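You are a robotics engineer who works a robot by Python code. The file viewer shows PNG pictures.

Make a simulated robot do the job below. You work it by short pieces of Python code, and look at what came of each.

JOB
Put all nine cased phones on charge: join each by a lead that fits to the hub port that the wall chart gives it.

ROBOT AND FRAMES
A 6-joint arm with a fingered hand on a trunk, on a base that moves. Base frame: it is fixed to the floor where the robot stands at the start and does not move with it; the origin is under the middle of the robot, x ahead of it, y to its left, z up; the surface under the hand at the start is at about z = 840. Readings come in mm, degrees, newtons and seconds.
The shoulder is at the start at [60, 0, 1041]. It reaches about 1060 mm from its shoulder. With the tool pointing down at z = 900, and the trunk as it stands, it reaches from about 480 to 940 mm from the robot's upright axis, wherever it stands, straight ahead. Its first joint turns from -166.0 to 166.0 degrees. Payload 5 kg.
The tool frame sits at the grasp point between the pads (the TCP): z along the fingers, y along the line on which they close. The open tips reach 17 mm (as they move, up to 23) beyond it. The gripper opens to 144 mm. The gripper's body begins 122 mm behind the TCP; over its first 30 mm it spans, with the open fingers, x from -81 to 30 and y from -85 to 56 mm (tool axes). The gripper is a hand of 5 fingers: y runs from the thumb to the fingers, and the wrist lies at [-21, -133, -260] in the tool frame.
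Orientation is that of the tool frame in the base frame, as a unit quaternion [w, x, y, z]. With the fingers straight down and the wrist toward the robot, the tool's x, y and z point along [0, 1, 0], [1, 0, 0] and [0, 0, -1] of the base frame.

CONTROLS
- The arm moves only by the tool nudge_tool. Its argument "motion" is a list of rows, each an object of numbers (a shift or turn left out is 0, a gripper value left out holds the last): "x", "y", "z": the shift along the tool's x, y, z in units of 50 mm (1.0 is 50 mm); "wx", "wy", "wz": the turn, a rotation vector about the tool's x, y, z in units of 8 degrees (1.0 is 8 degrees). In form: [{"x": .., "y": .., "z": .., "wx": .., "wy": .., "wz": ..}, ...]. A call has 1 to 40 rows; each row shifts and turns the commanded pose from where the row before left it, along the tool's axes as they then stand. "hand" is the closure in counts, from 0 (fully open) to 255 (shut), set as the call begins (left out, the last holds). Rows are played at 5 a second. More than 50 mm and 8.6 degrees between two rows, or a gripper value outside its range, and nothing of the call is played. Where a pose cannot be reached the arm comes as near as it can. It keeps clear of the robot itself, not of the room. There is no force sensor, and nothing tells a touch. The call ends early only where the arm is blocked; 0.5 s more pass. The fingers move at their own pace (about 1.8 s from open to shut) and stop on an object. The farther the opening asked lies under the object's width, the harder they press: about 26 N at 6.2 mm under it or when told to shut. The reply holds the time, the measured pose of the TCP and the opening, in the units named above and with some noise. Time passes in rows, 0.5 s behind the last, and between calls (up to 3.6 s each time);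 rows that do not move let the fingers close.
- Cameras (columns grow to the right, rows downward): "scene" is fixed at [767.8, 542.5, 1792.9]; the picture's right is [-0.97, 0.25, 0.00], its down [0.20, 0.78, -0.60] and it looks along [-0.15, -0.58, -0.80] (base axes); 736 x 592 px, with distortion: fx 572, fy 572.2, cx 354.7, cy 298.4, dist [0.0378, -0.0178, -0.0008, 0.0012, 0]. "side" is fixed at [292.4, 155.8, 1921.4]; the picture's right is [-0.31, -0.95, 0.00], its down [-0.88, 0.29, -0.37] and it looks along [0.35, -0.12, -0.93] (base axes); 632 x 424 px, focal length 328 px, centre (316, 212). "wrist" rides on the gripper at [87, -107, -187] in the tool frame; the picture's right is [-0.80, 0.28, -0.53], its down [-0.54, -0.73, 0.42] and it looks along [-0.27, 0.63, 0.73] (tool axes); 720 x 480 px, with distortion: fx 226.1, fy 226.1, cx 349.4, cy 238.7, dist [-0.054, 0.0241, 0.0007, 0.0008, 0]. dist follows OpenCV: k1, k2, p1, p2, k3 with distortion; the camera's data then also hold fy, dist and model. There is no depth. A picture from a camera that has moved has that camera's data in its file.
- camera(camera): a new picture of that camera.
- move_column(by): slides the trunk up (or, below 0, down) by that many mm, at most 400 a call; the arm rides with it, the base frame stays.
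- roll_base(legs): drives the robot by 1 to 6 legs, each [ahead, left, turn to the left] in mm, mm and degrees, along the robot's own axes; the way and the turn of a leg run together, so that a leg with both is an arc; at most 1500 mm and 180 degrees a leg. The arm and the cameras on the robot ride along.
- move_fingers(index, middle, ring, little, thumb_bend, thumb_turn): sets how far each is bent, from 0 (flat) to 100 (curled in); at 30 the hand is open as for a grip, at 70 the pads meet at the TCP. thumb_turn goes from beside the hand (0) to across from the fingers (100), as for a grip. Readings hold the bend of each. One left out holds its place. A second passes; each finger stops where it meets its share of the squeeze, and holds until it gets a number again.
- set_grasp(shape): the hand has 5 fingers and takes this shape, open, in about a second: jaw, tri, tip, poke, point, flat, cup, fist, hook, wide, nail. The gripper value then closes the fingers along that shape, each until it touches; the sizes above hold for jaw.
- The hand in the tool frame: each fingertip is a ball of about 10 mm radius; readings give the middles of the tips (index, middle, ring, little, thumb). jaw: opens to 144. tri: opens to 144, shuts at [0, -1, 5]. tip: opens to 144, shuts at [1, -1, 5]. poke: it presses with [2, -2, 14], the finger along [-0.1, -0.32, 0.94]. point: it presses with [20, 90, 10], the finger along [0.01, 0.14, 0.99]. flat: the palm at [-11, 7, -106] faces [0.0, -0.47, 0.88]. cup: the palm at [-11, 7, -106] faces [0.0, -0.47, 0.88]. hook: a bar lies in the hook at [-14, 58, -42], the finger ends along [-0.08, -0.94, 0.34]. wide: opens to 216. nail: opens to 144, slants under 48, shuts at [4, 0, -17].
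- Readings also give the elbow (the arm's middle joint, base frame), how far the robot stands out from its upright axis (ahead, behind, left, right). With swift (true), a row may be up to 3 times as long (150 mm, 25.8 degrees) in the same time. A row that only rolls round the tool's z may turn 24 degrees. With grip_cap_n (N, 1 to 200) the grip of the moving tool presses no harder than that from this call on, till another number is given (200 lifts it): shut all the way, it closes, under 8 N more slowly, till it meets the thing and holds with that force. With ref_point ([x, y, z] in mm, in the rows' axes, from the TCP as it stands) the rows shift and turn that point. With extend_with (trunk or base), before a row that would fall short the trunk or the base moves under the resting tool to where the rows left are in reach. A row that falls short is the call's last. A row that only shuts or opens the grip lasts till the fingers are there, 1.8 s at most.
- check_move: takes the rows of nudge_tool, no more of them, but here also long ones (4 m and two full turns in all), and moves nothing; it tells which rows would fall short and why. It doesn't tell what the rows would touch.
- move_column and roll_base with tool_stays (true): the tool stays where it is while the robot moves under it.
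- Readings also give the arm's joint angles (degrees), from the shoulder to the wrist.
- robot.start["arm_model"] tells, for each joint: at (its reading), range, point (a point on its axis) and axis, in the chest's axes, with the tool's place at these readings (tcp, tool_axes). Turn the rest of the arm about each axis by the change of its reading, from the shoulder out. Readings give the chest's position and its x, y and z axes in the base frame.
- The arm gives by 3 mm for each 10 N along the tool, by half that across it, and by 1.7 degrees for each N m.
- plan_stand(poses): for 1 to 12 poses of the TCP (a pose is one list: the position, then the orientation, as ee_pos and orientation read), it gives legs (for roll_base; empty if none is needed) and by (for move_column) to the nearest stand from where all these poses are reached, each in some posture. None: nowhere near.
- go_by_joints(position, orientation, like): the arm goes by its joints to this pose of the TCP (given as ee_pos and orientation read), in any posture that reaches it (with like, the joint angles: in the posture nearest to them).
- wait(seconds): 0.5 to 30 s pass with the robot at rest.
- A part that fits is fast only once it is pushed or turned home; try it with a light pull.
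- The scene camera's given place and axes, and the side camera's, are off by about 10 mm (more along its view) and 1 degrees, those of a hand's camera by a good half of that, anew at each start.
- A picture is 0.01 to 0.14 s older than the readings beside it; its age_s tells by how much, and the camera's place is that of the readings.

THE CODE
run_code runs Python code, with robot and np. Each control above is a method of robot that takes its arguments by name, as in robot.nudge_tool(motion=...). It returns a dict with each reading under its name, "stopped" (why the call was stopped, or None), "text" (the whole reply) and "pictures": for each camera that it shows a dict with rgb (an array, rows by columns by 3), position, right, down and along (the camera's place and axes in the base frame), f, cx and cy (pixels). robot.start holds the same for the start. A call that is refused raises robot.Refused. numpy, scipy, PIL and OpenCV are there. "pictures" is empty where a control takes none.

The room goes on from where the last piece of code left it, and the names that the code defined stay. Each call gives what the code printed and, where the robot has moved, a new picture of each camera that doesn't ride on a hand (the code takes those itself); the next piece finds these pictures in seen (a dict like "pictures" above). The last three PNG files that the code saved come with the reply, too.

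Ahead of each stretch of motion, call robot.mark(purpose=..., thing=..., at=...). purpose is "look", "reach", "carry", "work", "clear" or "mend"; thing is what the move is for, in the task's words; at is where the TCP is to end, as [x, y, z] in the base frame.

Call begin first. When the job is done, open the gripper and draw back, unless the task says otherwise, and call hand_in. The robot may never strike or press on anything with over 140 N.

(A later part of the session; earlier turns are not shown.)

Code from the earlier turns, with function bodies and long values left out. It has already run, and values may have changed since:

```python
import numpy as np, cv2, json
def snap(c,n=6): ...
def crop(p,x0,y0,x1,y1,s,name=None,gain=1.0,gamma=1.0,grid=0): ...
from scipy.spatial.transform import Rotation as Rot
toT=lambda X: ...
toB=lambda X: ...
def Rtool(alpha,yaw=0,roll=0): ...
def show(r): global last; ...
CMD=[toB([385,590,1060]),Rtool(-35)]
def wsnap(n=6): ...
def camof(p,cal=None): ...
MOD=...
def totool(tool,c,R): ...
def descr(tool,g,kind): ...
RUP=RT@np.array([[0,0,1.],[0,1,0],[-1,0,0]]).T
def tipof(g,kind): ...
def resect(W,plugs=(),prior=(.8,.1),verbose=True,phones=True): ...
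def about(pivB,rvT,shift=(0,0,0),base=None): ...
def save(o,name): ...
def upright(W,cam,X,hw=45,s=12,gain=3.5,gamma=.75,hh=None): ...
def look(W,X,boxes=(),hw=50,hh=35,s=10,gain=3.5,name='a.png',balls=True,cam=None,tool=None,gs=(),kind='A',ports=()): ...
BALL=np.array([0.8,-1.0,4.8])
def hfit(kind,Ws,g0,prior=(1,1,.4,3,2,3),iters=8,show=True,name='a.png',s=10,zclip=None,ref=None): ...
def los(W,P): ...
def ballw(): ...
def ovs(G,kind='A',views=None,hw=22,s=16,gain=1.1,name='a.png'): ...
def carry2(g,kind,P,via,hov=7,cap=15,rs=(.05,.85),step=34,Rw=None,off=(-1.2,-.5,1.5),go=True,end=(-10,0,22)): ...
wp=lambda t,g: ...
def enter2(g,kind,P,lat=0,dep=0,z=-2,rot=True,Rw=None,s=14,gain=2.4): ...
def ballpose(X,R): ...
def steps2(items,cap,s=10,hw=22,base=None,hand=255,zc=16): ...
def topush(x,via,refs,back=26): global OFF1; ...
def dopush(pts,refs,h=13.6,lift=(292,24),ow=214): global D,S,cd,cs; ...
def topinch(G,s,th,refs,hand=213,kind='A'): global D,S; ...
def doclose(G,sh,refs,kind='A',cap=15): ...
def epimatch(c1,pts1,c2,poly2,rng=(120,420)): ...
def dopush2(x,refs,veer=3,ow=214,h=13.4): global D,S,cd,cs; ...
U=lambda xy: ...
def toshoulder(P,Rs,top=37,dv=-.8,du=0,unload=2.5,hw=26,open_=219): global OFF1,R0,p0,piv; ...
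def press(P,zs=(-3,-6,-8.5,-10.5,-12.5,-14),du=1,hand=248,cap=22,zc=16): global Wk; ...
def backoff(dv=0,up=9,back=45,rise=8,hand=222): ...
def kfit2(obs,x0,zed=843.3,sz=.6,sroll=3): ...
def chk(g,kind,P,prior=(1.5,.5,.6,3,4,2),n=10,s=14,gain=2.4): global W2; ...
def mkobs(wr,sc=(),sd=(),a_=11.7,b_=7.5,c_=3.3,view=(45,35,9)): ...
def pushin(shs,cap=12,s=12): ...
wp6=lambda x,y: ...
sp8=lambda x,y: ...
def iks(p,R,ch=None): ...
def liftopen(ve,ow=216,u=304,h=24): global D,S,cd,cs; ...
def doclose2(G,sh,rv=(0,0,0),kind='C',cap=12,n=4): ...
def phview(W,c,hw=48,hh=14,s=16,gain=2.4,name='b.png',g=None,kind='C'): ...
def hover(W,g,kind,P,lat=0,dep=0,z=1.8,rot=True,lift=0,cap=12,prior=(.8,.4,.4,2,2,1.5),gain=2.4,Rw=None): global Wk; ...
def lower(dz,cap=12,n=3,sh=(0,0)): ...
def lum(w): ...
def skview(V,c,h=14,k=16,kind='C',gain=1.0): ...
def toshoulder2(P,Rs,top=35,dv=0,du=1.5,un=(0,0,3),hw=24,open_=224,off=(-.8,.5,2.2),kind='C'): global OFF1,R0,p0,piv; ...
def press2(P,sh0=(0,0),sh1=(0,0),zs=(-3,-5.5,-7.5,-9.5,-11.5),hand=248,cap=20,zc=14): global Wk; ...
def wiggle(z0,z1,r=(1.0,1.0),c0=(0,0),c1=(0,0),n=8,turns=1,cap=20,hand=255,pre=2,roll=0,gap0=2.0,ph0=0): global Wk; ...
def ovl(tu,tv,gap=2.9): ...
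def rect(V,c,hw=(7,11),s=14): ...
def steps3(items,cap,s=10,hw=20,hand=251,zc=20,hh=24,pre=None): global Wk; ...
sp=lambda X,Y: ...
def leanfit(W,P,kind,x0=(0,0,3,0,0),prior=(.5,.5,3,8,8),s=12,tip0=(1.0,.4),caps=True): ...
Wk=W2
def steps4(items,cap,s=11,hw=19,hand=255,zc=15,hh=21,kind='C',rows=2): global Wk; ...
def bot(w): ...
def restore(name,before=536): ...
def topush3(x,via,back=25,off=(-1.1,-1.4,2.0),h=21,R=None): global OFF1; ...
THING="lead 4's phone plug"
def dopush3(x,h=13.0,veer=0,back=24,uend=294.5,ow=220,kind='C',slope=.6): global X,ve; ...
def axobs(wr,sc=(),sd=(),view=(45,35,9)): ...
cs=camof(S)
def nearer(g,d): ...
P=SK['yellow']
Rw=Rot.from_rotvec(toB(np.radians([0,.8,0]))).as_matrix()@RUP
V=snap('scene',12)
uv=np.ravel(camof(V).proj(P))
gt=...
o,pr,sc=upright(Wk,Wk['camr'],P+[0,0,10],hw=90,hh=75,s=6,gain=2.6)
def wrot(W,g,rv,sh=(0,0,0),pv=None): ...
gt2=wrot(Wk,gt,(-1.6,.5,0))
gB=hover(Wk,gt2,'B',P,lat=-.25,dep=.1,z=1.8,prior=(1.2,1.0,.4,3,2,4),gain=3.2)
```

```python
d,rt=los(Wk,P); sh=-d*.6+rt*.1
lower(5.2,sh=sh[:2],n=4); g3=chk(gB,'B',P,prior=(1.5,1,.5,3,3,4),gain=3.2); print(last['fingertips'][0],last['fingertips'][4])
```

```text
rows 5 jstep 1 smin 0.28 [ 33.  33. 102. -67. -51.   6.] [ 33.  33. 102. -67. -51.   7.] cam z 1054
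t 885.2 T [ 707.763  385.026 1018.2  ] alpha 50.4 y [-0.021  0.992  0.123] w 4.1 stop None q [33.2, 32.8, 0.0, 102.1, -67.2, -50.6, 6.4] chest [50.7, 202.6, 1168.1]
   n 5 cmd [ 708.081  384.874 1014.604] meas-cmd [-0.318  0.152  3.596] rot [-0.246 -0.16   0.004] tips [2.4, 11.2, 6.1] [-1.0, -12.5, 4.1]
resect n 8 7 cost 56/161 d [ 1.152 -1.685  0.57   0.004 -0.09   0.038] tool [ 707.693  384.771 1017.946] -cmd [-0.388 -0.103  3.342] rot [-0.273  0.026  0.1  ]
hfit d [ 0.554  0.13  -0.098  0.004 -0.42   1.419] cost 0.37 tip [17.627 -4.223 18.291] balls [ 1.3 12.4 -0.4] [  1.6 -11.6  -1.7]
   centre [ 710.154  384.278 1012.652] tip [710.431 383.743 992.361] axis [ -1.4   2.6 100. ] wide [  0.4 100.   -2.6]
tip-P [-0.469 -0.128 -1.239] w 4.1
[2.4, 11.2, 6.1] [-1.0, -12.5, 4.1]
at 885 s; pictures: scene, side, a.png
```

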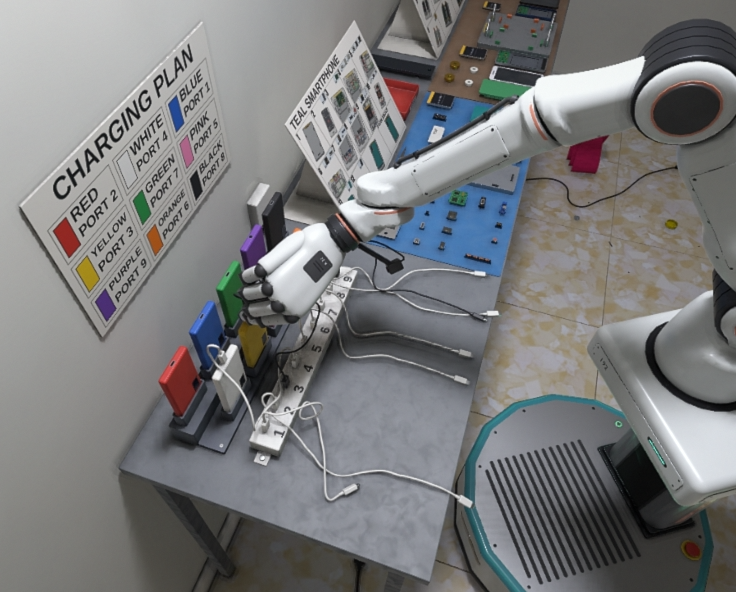

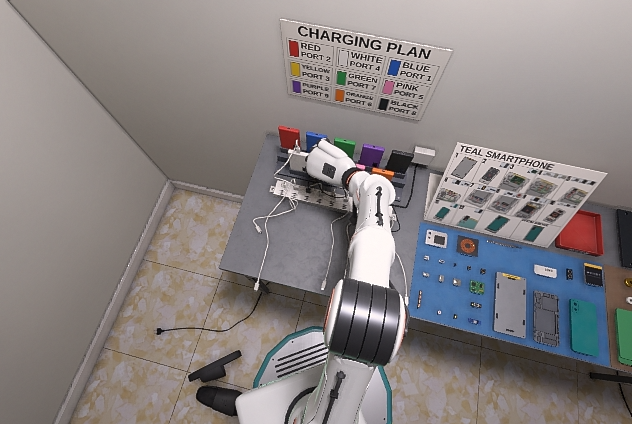

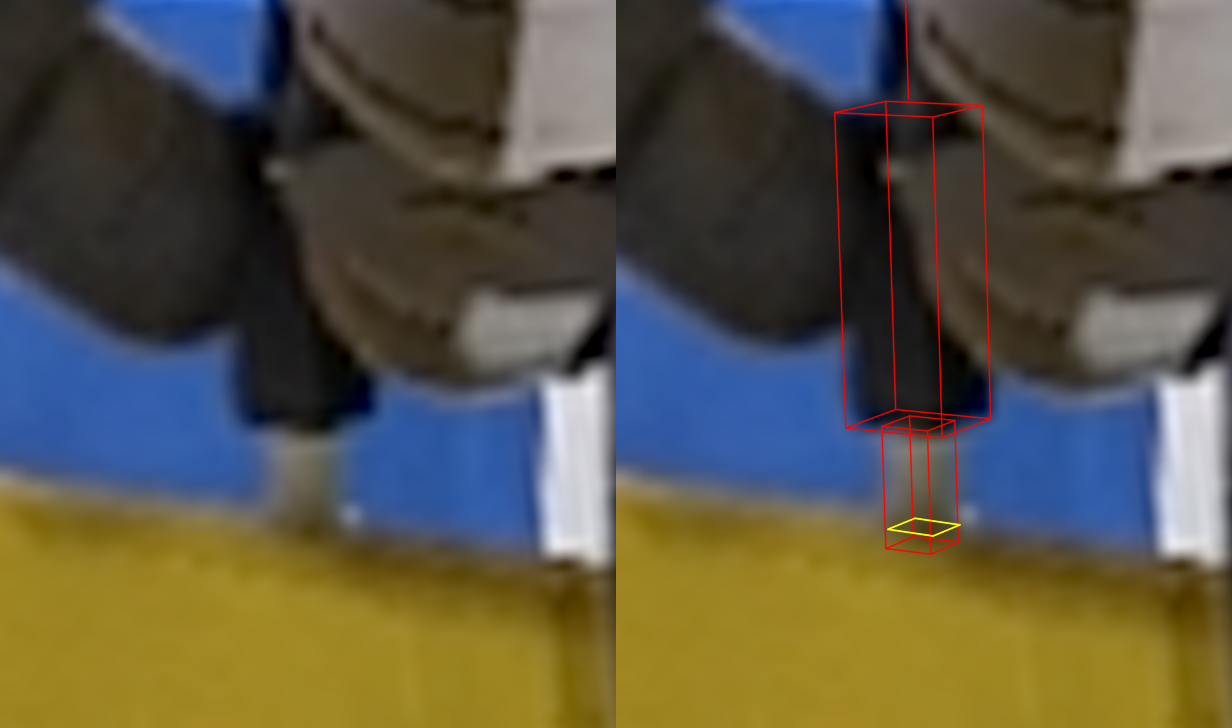

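```python
p0,R0=CMD[0].copy(),CMD[1].copy(); piv=P+[0,0,20]
robot.mark(purpose='work',thing=THING,at=list(p0+[0,0,-9]))
steps4([((.7,-.8,-1.6),(.5,0,0)),((.7,-1.1,-3.6),(1.5,0,0))],cap=12,zc=15,hh=21,hw=19,s=13,rows=1)
```

```text
(0.7, -0.8, -1.6) (0.5, 0, 0) t 885.8 z 1017.3 lag [-0.3  0.2  4.3] w 4.1 [ 2.4 11.2  6.1] [ -1.4 -13.1   4. ] balls [ 0.5 12.4 19.5] [  1.9 -12.3  20.5]
(0.7, -1.1, -3.6) (1.5, 0, 0) t 886.3 z 1016.0 lag [0.  0.2 5. ] w 4.1 [ 2.4 11.2  6.1] [ -1.4 -13.1   4. ] balls [ 0.8 12.1 18.4] [  2.2 -12.5  19. ]
at 886 s; pictures: scene, side, a.png
```

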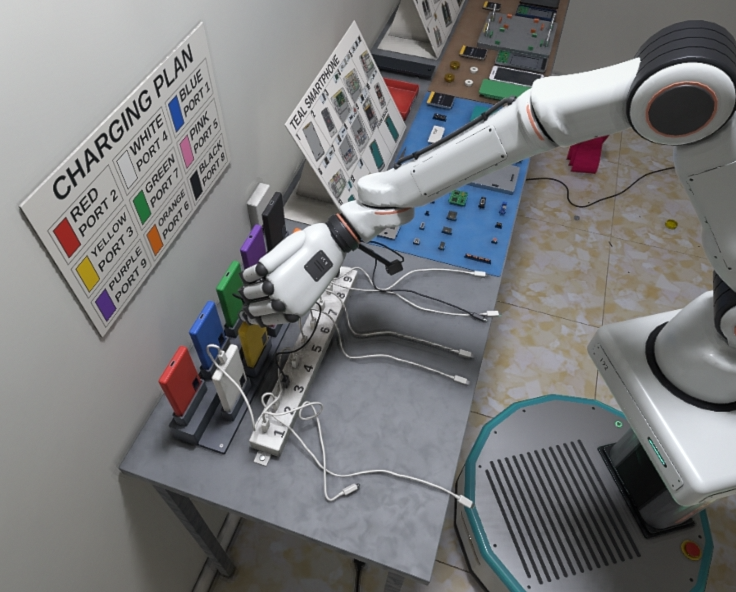

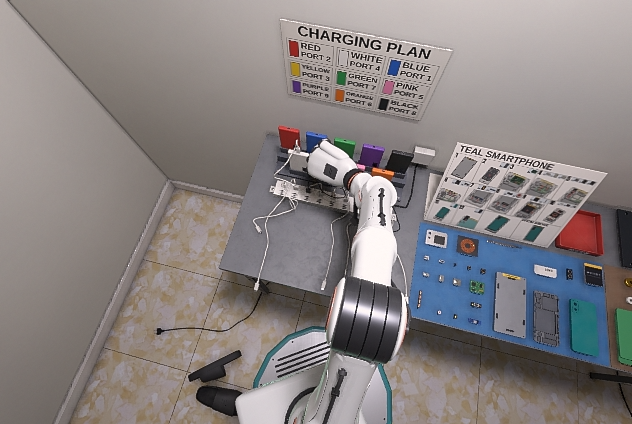

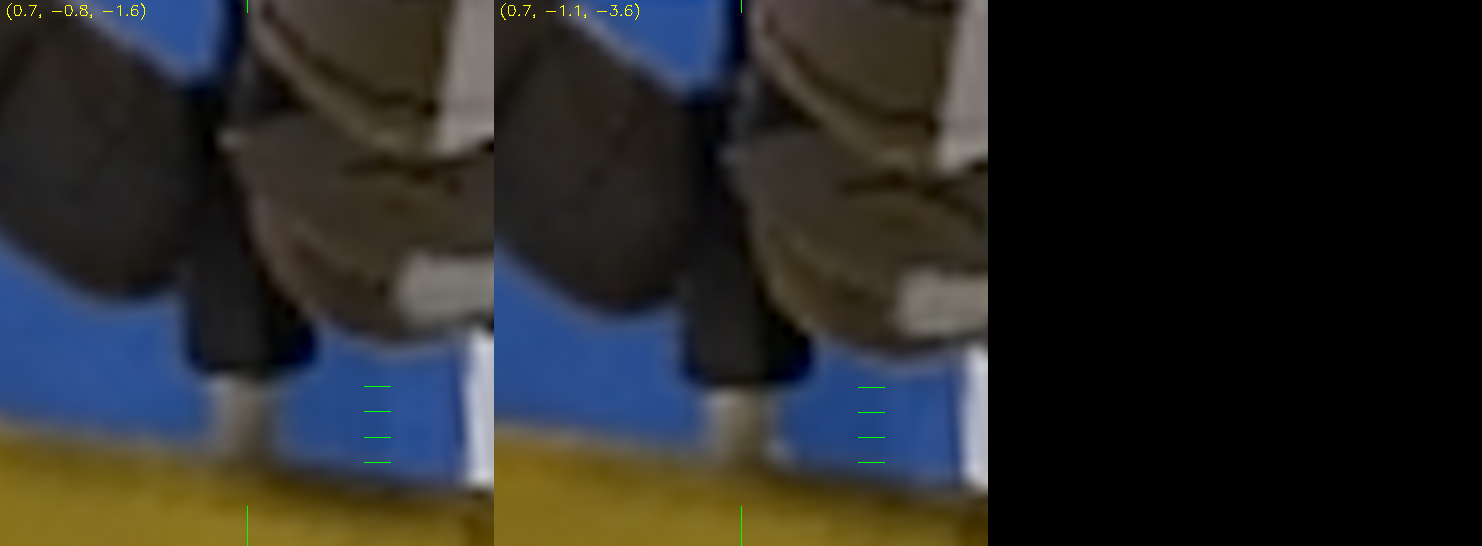

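```python
import inspect
print(MOD)
w=wsnap(10); resect(w); im,pr,sc=upright(w,w['camr'],P+[0,0,15],hw=24,hh=26,s=14,gain=2.6); save(np.hstack([im]),'a.png'); save(bot(w),'b.png')
```

```text
{'A': array([12.  ,  7.95,  3.5 ,  1.  ,  8.9 ,  6.15,  2.35,  0.4 ,  2.3 ,  7.  ]), 'C': array([11.9 ,  6.  ,  3.25,  1.  ,  6.5 ,  4.2 ,  1.3 ,  1.  ,  2.3 ,  7.  ]), 'B': array([11.3 ,  4.  ,  3.4 ,  1.  ,  9.  ,  1.9 ,  1.9 ,  1.85,  2.1 ,  7.  ]), 'K': array([11.3,  7.4,  3.3,  1. ,  9.1,  6.1,  2.3,  0.4,  2.1,  7. ])}
resect n 8 7 cost 50/158 d [ 1.501 -0.852  0.345  0.028 -0.031  0.029] tool [ 708.811  383.976 1016.03 ] -cmd [0.03  0.229 5.   ] rot [-0.145 -0.055  0.174]
at 886 s; pictures: a.png, b.png
```

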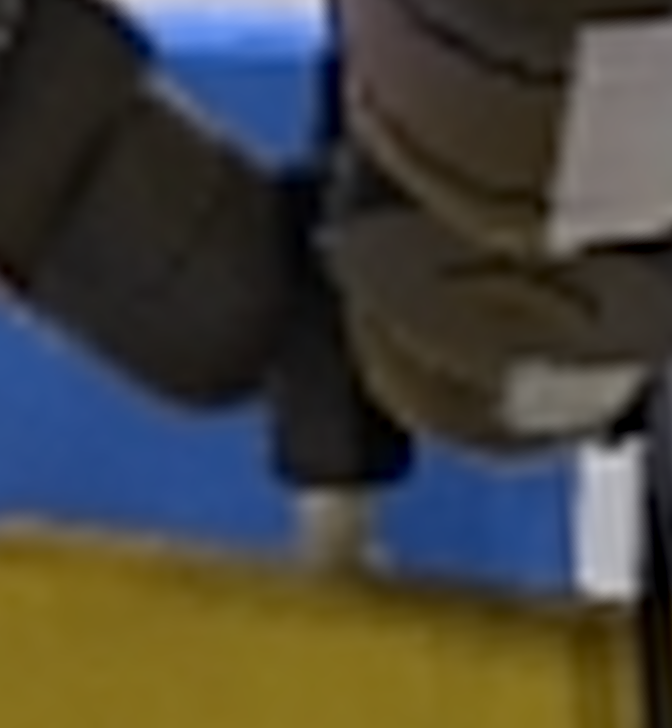

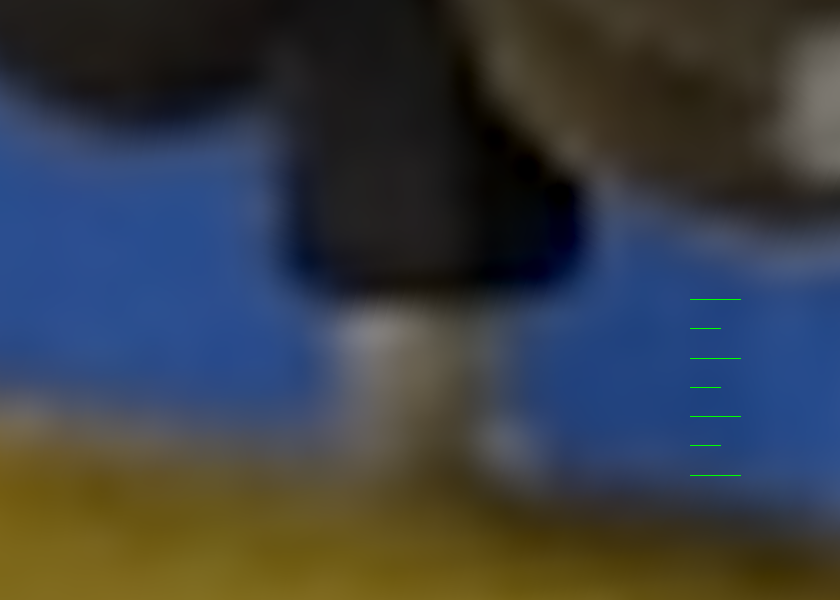

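```python
robot.mark(purpose='work',thing=THING,at=list(about(piv,(1.5,0,0),(.7,-1.1,-9),(p0,R0))[0]))
steps4([((.7,-1.1,-5.4),(1.5,0,0)),((.7,-1.1,-7.2),(1.5,0,0))],cap=13,rows=1)
```

```text
(0.7, -1.1, -5.4) (1.5, 0, 0) t 886.8 z 1015.4 lag [0.  0.5 6.2] w 4.1 [ 2.4 11.2  6.1] [ -1.4 -13.1   4. ] balls [ 0.8 12.4 17.8] [  2.2 -12.3  18.4]
(0.7, -1.1, -7.2) (1.5, 0, 0) t 887.2 z 1014.6 lag [0.1 0.2 7.2] w 4.1 [ 2.4 11.2  6.1] [ -1.4 -13.1   4. ] balls [ 0.8 12.1 17. ] [  2.2 -12.5  17.5]
at 887 s; pictures: scene, side, a.png
```

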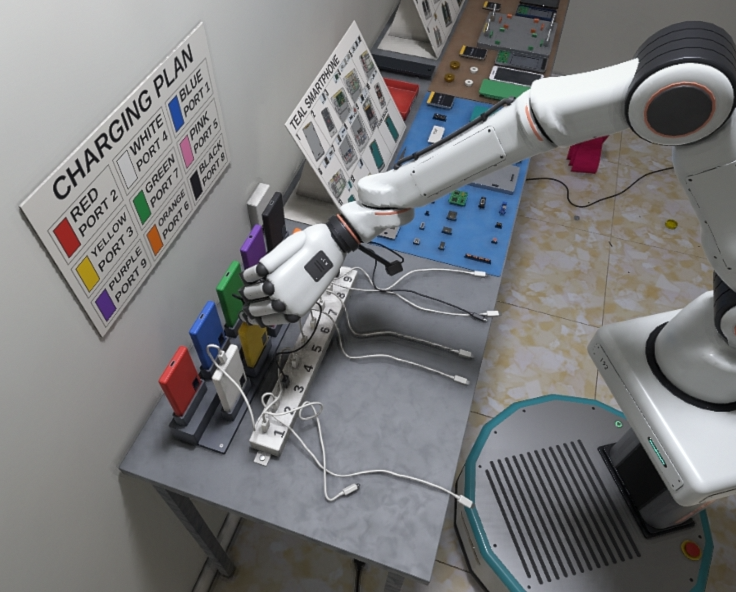

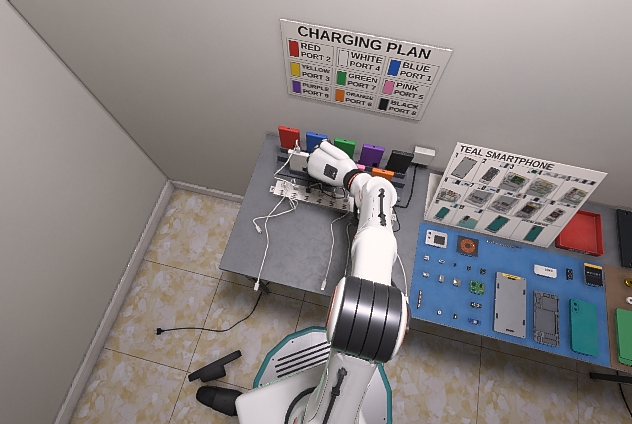

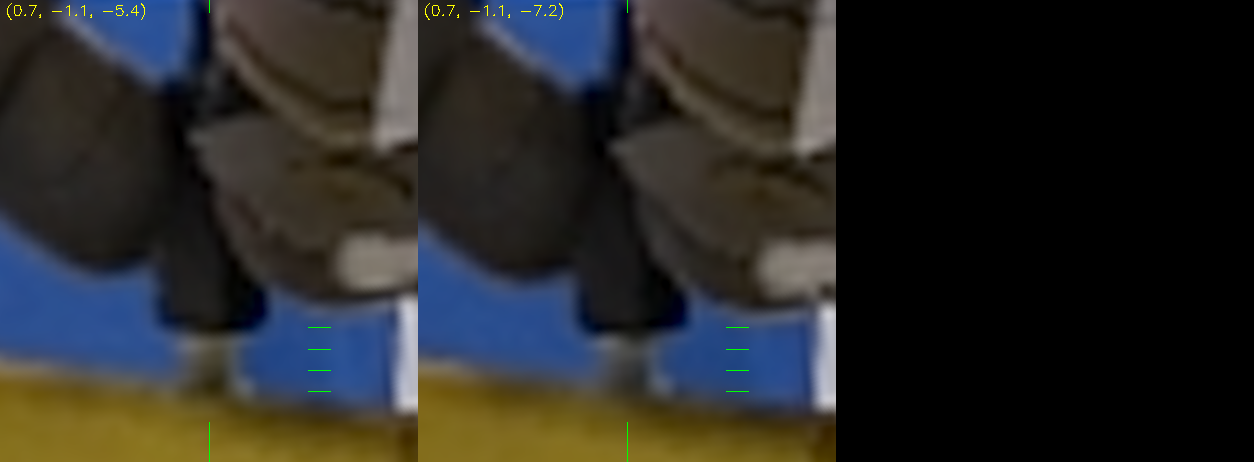

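```python
steps4([((.7,-1.1,-8.8),(1.5,0,0))],cap=14,rows=2)
save(bot(Wk),'b.png')
```

```text
(0.7, -1.1, -8.8) (1.5, 0, 0) t 887.7 z 1013.2 lag [-0.4  0.4  7.4] w 2.5 [ 2.4 11.2  6.1] [ -3.  -11.2   2.5] balls [ 0.4 12.3 15.6] [  1.6 -10.8  18.6]
at 888 s; pictures: scene, side, a.png, b.png
```

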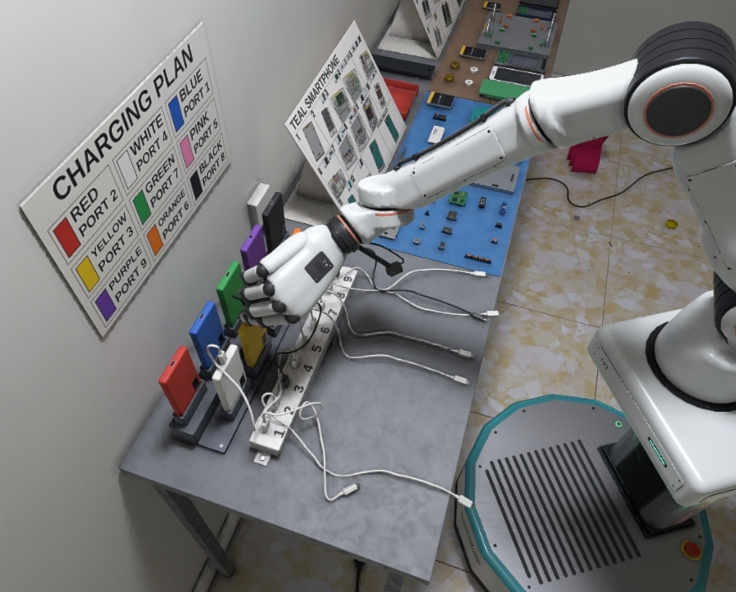

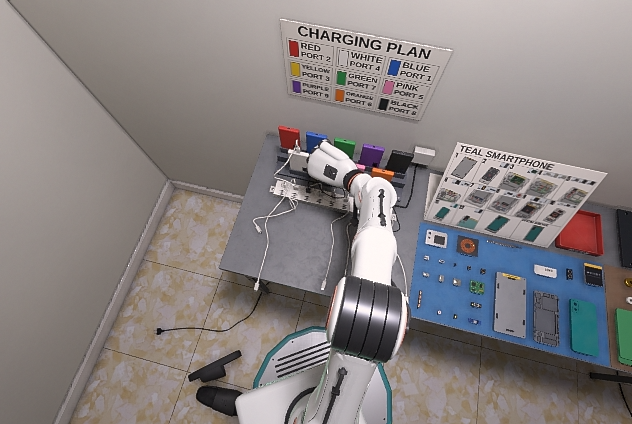

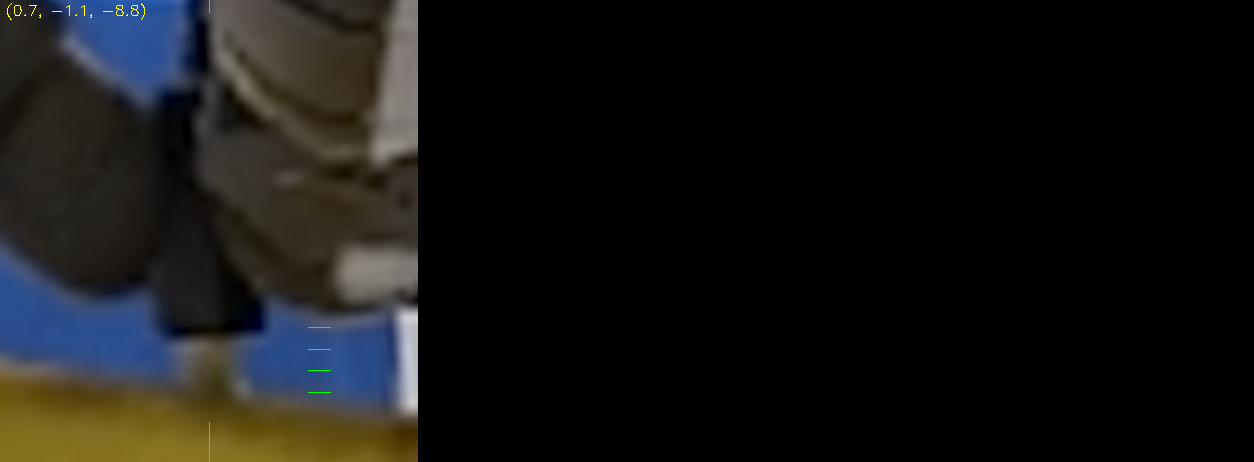

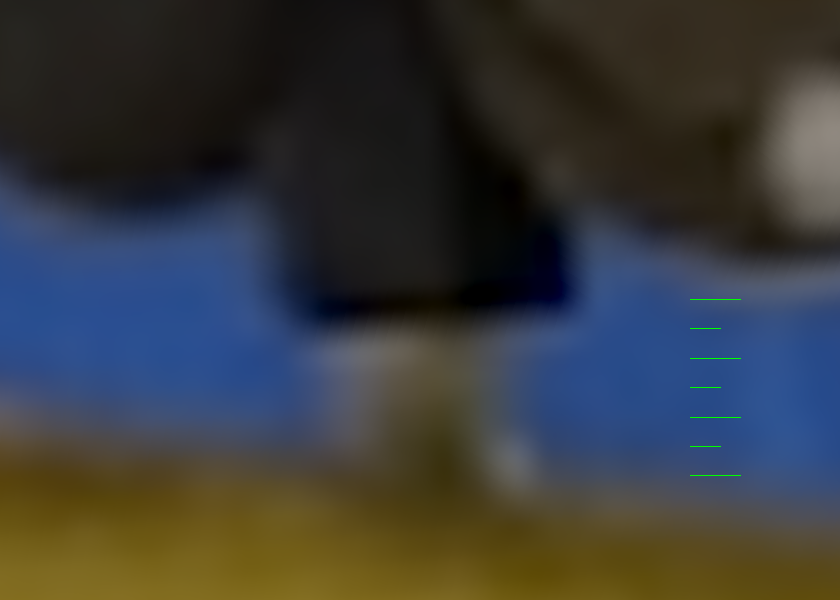

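```python
toshoulder2(P,Rtool(54,0,7),top=35,dv=0,du=.5,un=(0,0,5.5),open_=228,off=(-.5,.3,1.9),kind='B')
G4,im=leanfit(Wk,P,'B',x0=(0,0,5.2,0,0)); save(im,'a.png')
```

```text
rows 7 jstep 2 smin 0.28 [ 33.  31. 102. -65. -53.  -2.] [ 34.  34. 105. -60. -50.   6.] cam z 1047
t 889.4 T [ 710.094  385.104 1031.   ] alpha 54.2 y [-0.001  0.992  0.126] w 16.0 stop None q [32.7, 30.9, 0.0, 105.0, -60.5, -50.3, -0.9] chest [50.6, 201.3, 1169.1]
   n 7 cmd [ 708.487  384.14  1030.265] meas-cmd [1.607 0.964 0.735] rot [0.242 0.063 0.041] tips [1.5, 18.4, 6.0] [0.5, -19.1, 3.6]
resect n 9 8 cost 55/195 d [-0.149  0.809  0.158  0.166 -0.062  0.024] tool [ 708.673  384.116 1032.341] -cmd [ 0.186 -0.025  2.076] rot [0.201 0.153 0.184]
balls [ 1.679 19.107 36.334] [  0.439 -18.38   33.839]
tip 0.96 0.43 gap 5.47 lean u -0.3 v -1.1 cost 0.63
at 889 s; pictures: scene, side, b.png
```

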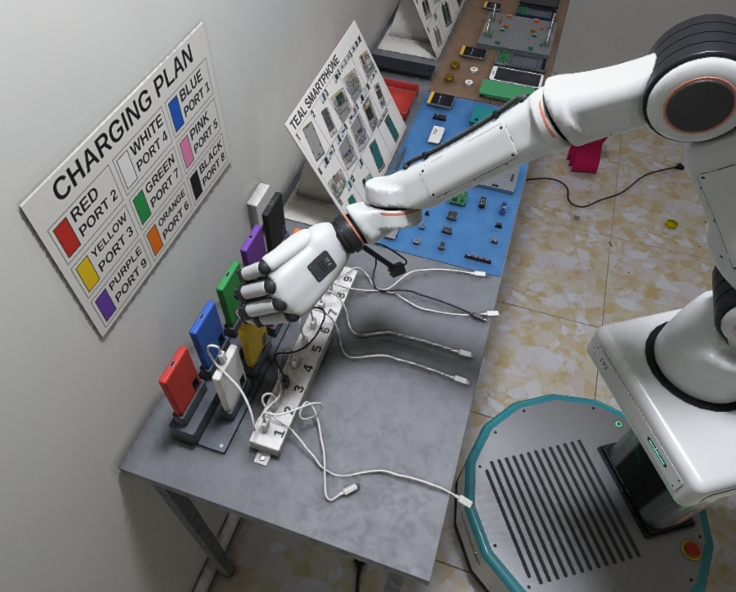

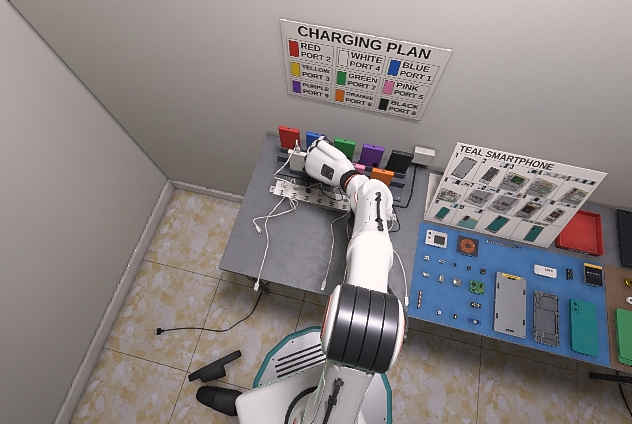

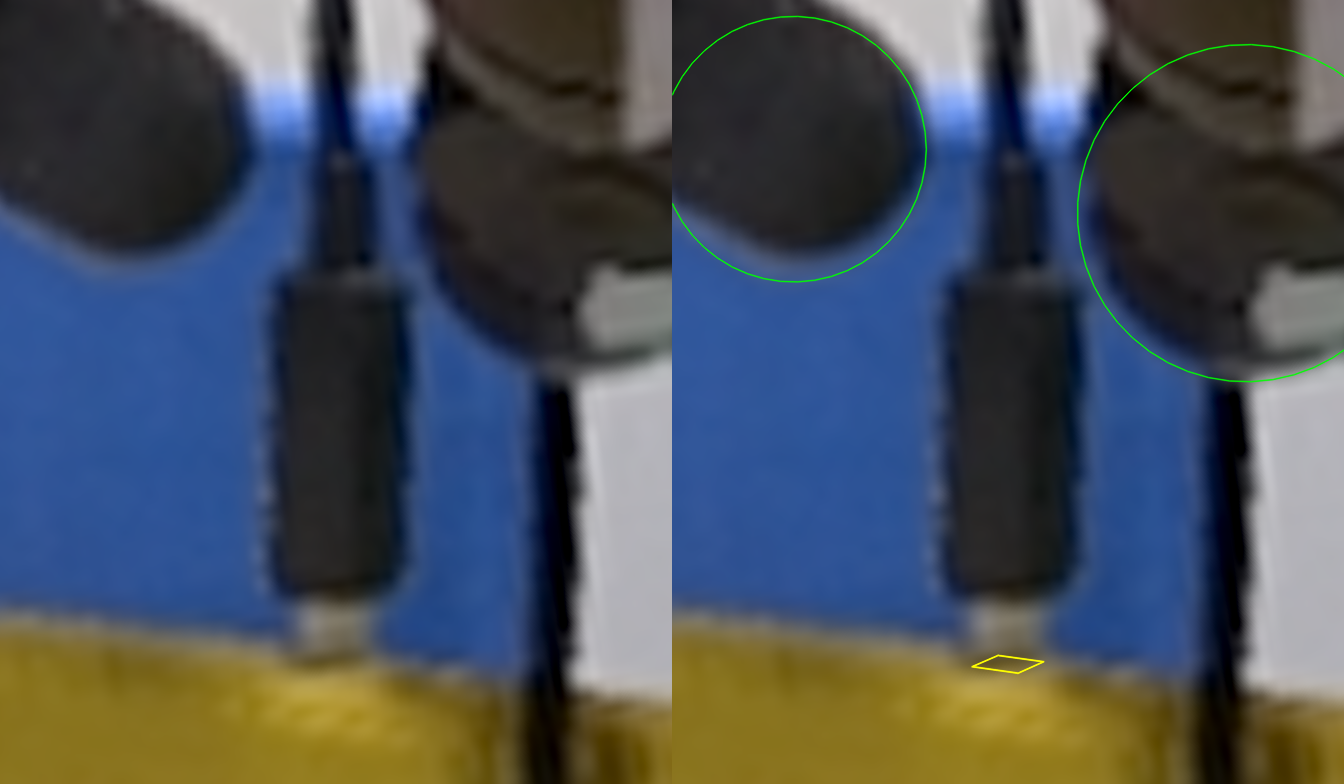

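```python
robot.mark(purpose='work',thing=THING,at=list(p0+[0,0,-14]))
steps4([((0,0,0),(0,0,0))],cap=15,rows=3,zc=20,hh=24,s=10)
im1=cv2.imread('a.png')
```

```text
(0, 0, 0) (0, 0, 0) t 890.9 z 1032.6 lag [-0.  -0.2  2.4] w 0.0 [ 1.6 10.1  6.6] [ -0.2 -11.2   5.2] balls [ 1.9 10.8 35.1] [  1.9 -10.7  34.7]
at 891 s; pictures: scene, side, a.png
```

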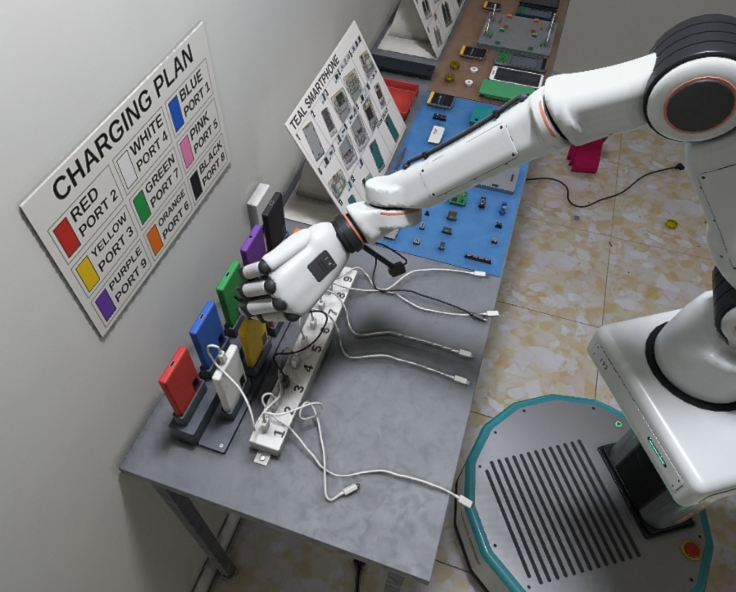

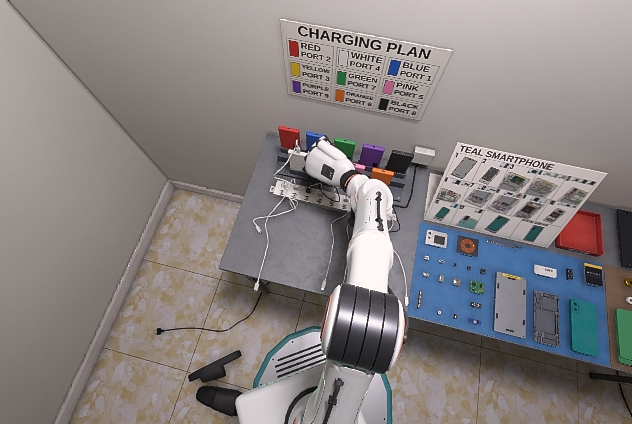

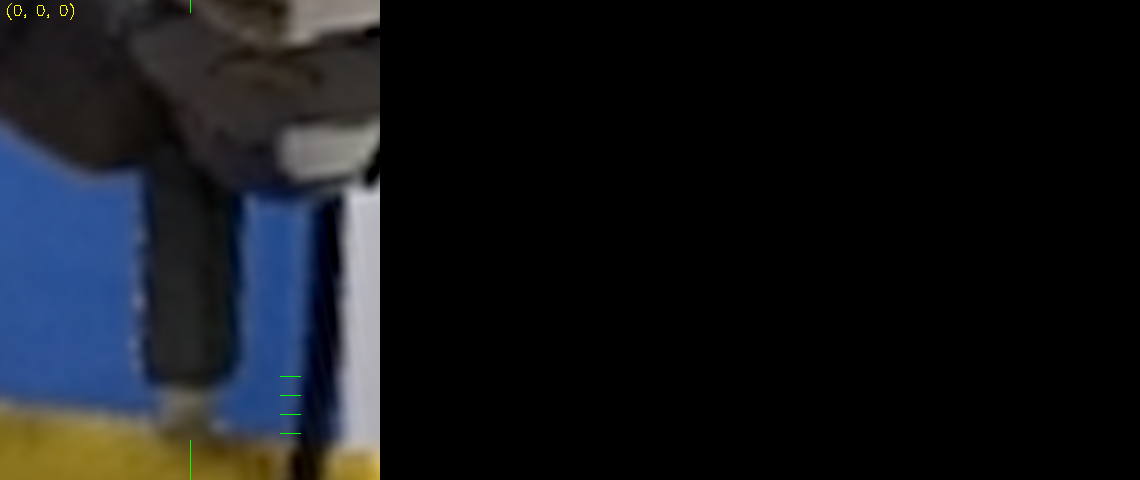

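```python
steps4([((-.5,.3,-3.5),(0,0,0)),((-.6,.4,-6.5),(0,0,0)),((-.6,.4,-8.5),(0,0,0))],cap=15,rows=1,zc=19,hh=24,s=10)
```

```text
(-0.5, 0.3, -3.5) (0, 0, 0) t 891.6 z 1031.2 lag [0.3 0.4 4.4] w 0.0 [ 1.6 10.1  6.6] [ -2.2 -10.7   4.5] balls [ 1.7 11.7 33.7] [ 2.3 -9.5 35.4]
(-0.6, 0.4, -6.5) (0, 0, 0) t 892.2 z 1030.8 lag [0.2 0.3 7. ] w 0.0 [ 1.6 10.1  6.6] [ -2.2 -10.4   4.6] balls [ 1.6 11.7 33.3] [ 2.3 -9.2 35. ]
(-0.6, 0.4, -8.5) (0, 0, 0) t 892.5 z 1030.5 lag [0.4 0.5 8.7] w 0.0 [ 1.6 10.1  6.6] [ -1.5 -10.4   3.7] balls [ 1.7 11.9 33. ] [ 1.3 -9.  34.6]
at 893 s; pictures: scene, side, a.png
```

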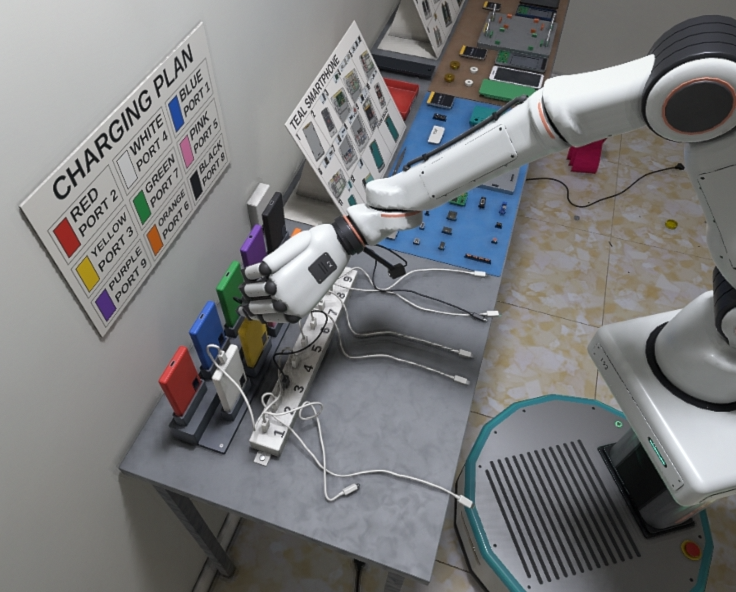

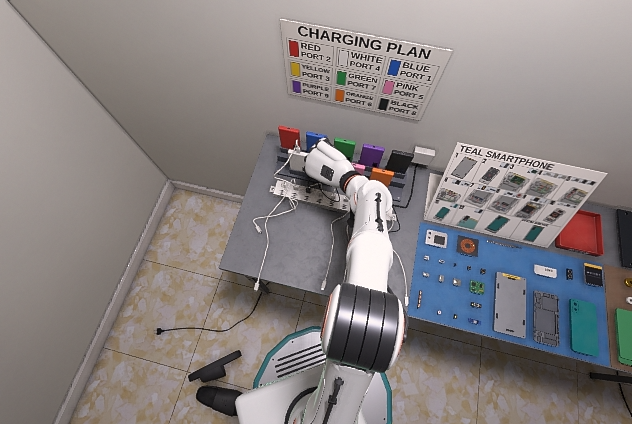

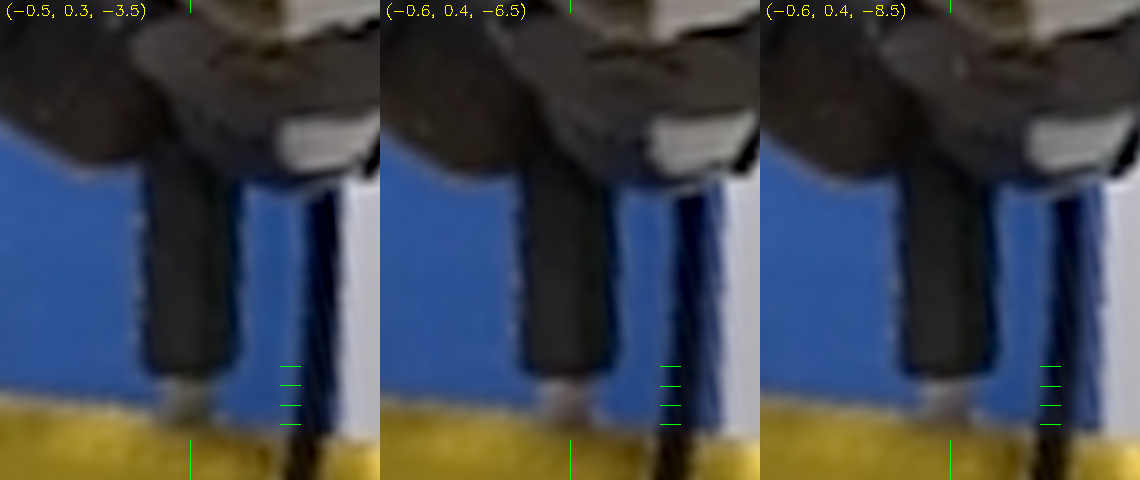

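```python
Wk=wsnap(16); resect(Wk)
G4,im=leanfit(Wk,P,'B',x0=(0,0,5.2,0,0)); save(im,'a.png'); save(bot(Wk),'b.png')
S=snap('scene',8); uv=np.ravel(cs.proj(P)); x0,y0=int(uv[0])-30,int(uv[1])-30
save(crop(S,x0,y0,x0+60,y0+60,12,gain=1.4,grid=10),'c.png')
```

```text
resect n 9 8 cost 59/189 d [ 0.028  0.427  0.113  0.083 -0.072  0.05 ] tool [ 708.235  385.033 1030.459] -cmd [0.348 0.492 8.695] rot [ 0.269 -0.283  0.285]
tip 1.02 0.44 gap 5.18 lean u 0.4 v 1.2 cost 0.47
at 893 s; pictures: a.png, b.png, c.png
```

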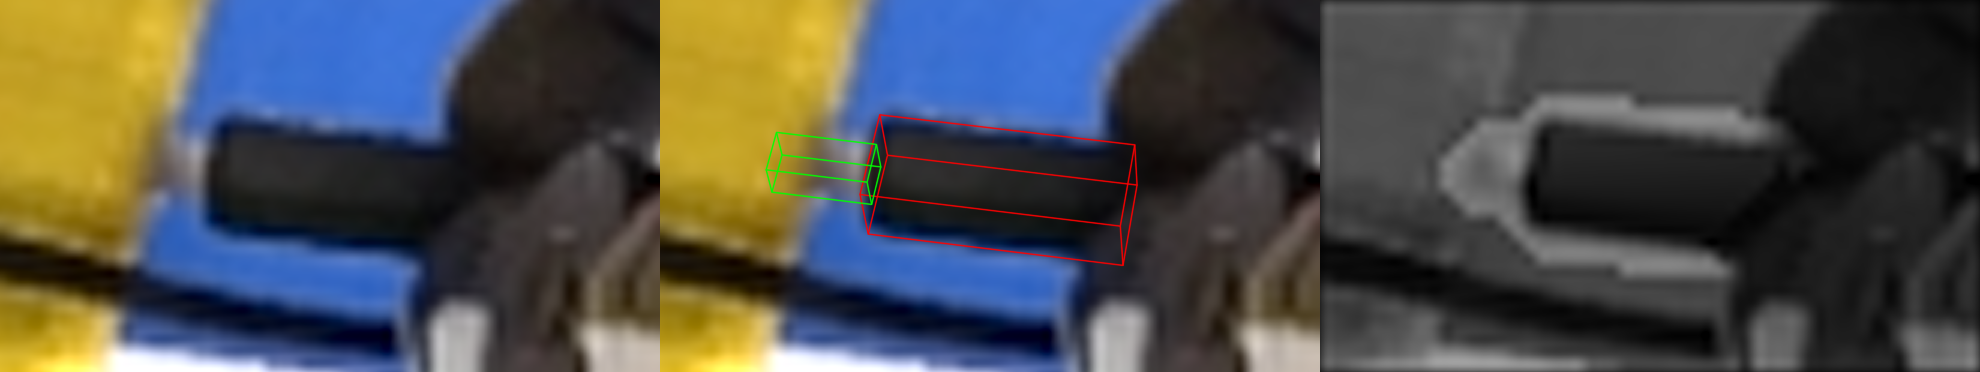

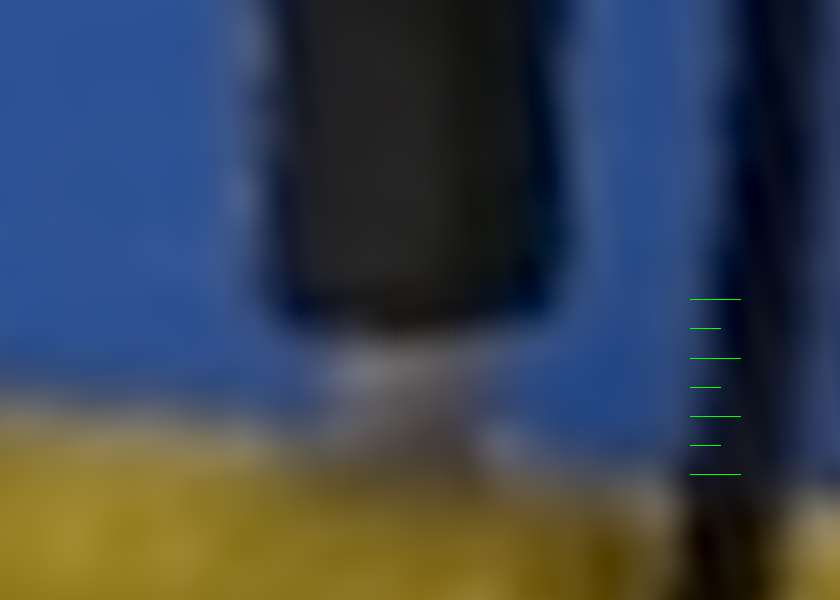

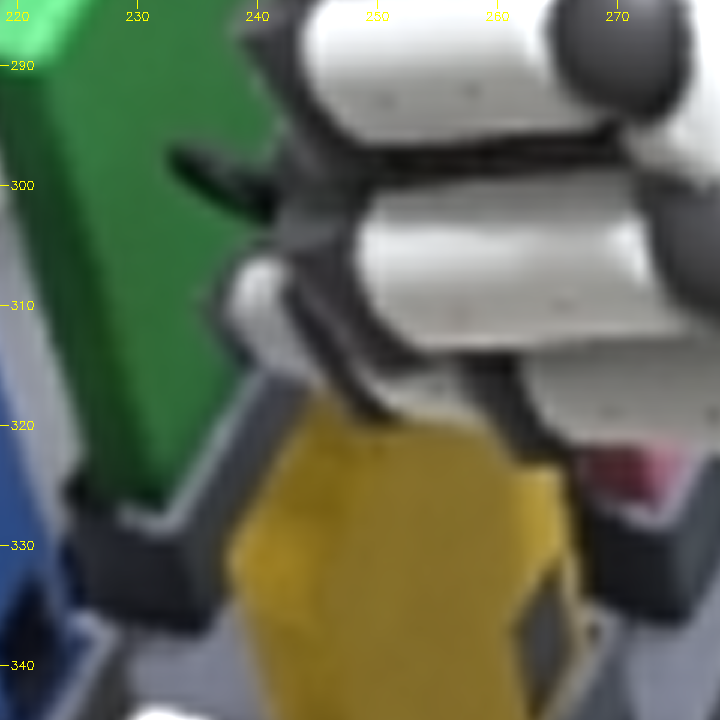

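```python
steps4([((-1.0,-.4,-9.3),(0,0,0)),((-1.0,-.5,-10.8),(0,0,0))],cap=17,rows=1,zc=19,hh=24,s=10)
G4,im=leanfit(Wk,P,'B',x0=(0,0,5.,0,0))
```

```text
(-1.0, -0.4, -9.3) (0, 0, 0) t 893.2 z 1031.3 lag [ 0.1  2.  10.3] w 0.0 [ 5.4 11.   7.2] [-2.4 -8.2  4.2] balls [-0.7 13.9 30.6] [ 1.6 -6.1 36.1]
(-1.0, -0.5, -10.8) (0, 0, 0) t 893.4 z 1031.2 lag [ 0.1  2.  11.7] w 0.0 [ 5.4 11.   7.2] [-2.4 -8.2  4.2] balls [-0.7 13.8 30.5] [ 1.6 -6.3 36. ]
tip 1.07 0.41 gap 4.55 lean u -0.7 v 5.2 cost 0.67
at 893 s; pictures: scene, side, a.png
```

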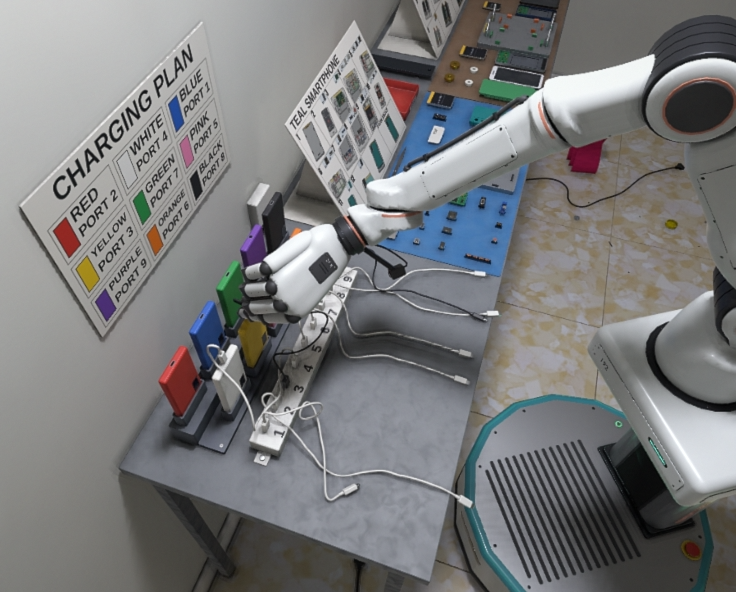

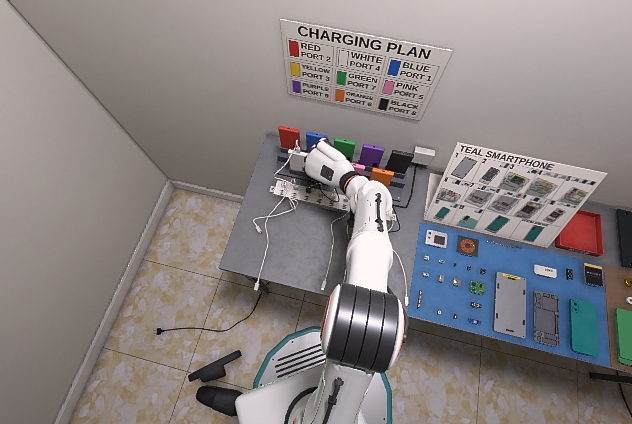

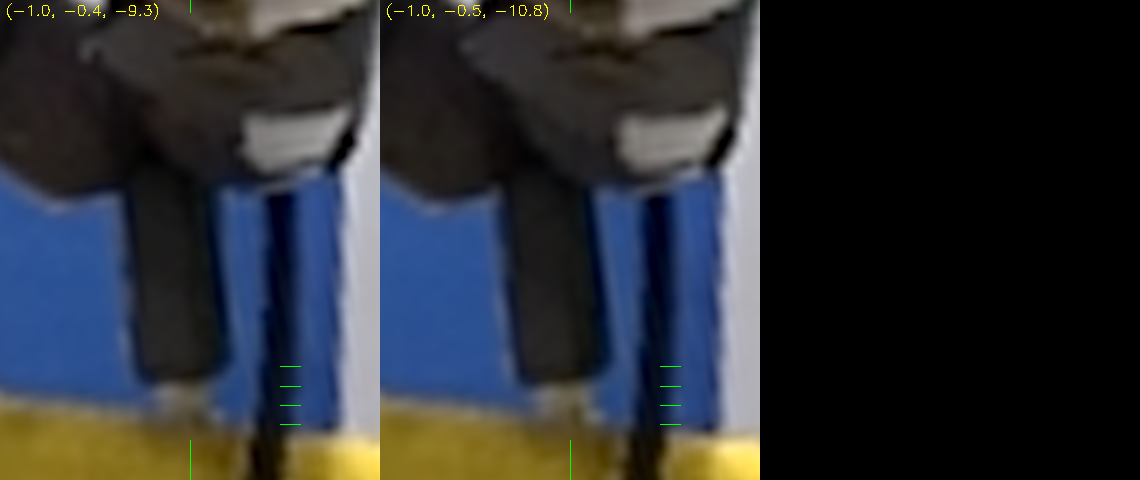

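```python
steps4([((-.6,-2.0,-10.3),(0,0,0)),((-.4,-3.3,-10.3),(0,0,0))],cap=17,rows=1,zc=19,hh=24,s=10)
G4,im=leanfit(Wk,P,'B',x0=(0,0,4.,0,0))
```

```text
(-0.6, -2.0, -10.3) (0, 0, 0) t 893.9 z 1031.1 lag [-0.4  2.7 11.2] w 0.0 [ 6.2 11.3  7.9] [-2.4 -8.2  4.2] balls [-0.7 13.5 29.5] [ 1.5 -7.  36. ]
(-0.4, -3.3, -10.3) (0, 0, 0) t 894.6 z 1029.0 lag [-0.4  2.6  9.1] w 0.0 [ 6.2 11.3  7.9] [-2.4 -8.2  4.2] balls [-0.5 12.  27.4] [ 1.7 -8.5 33.8]
tip 1.01 0.30 gap 2.30 lean u -3.1 v 0.8 cost 0.64
at 895 s; pictures: scene, side, a.png
```

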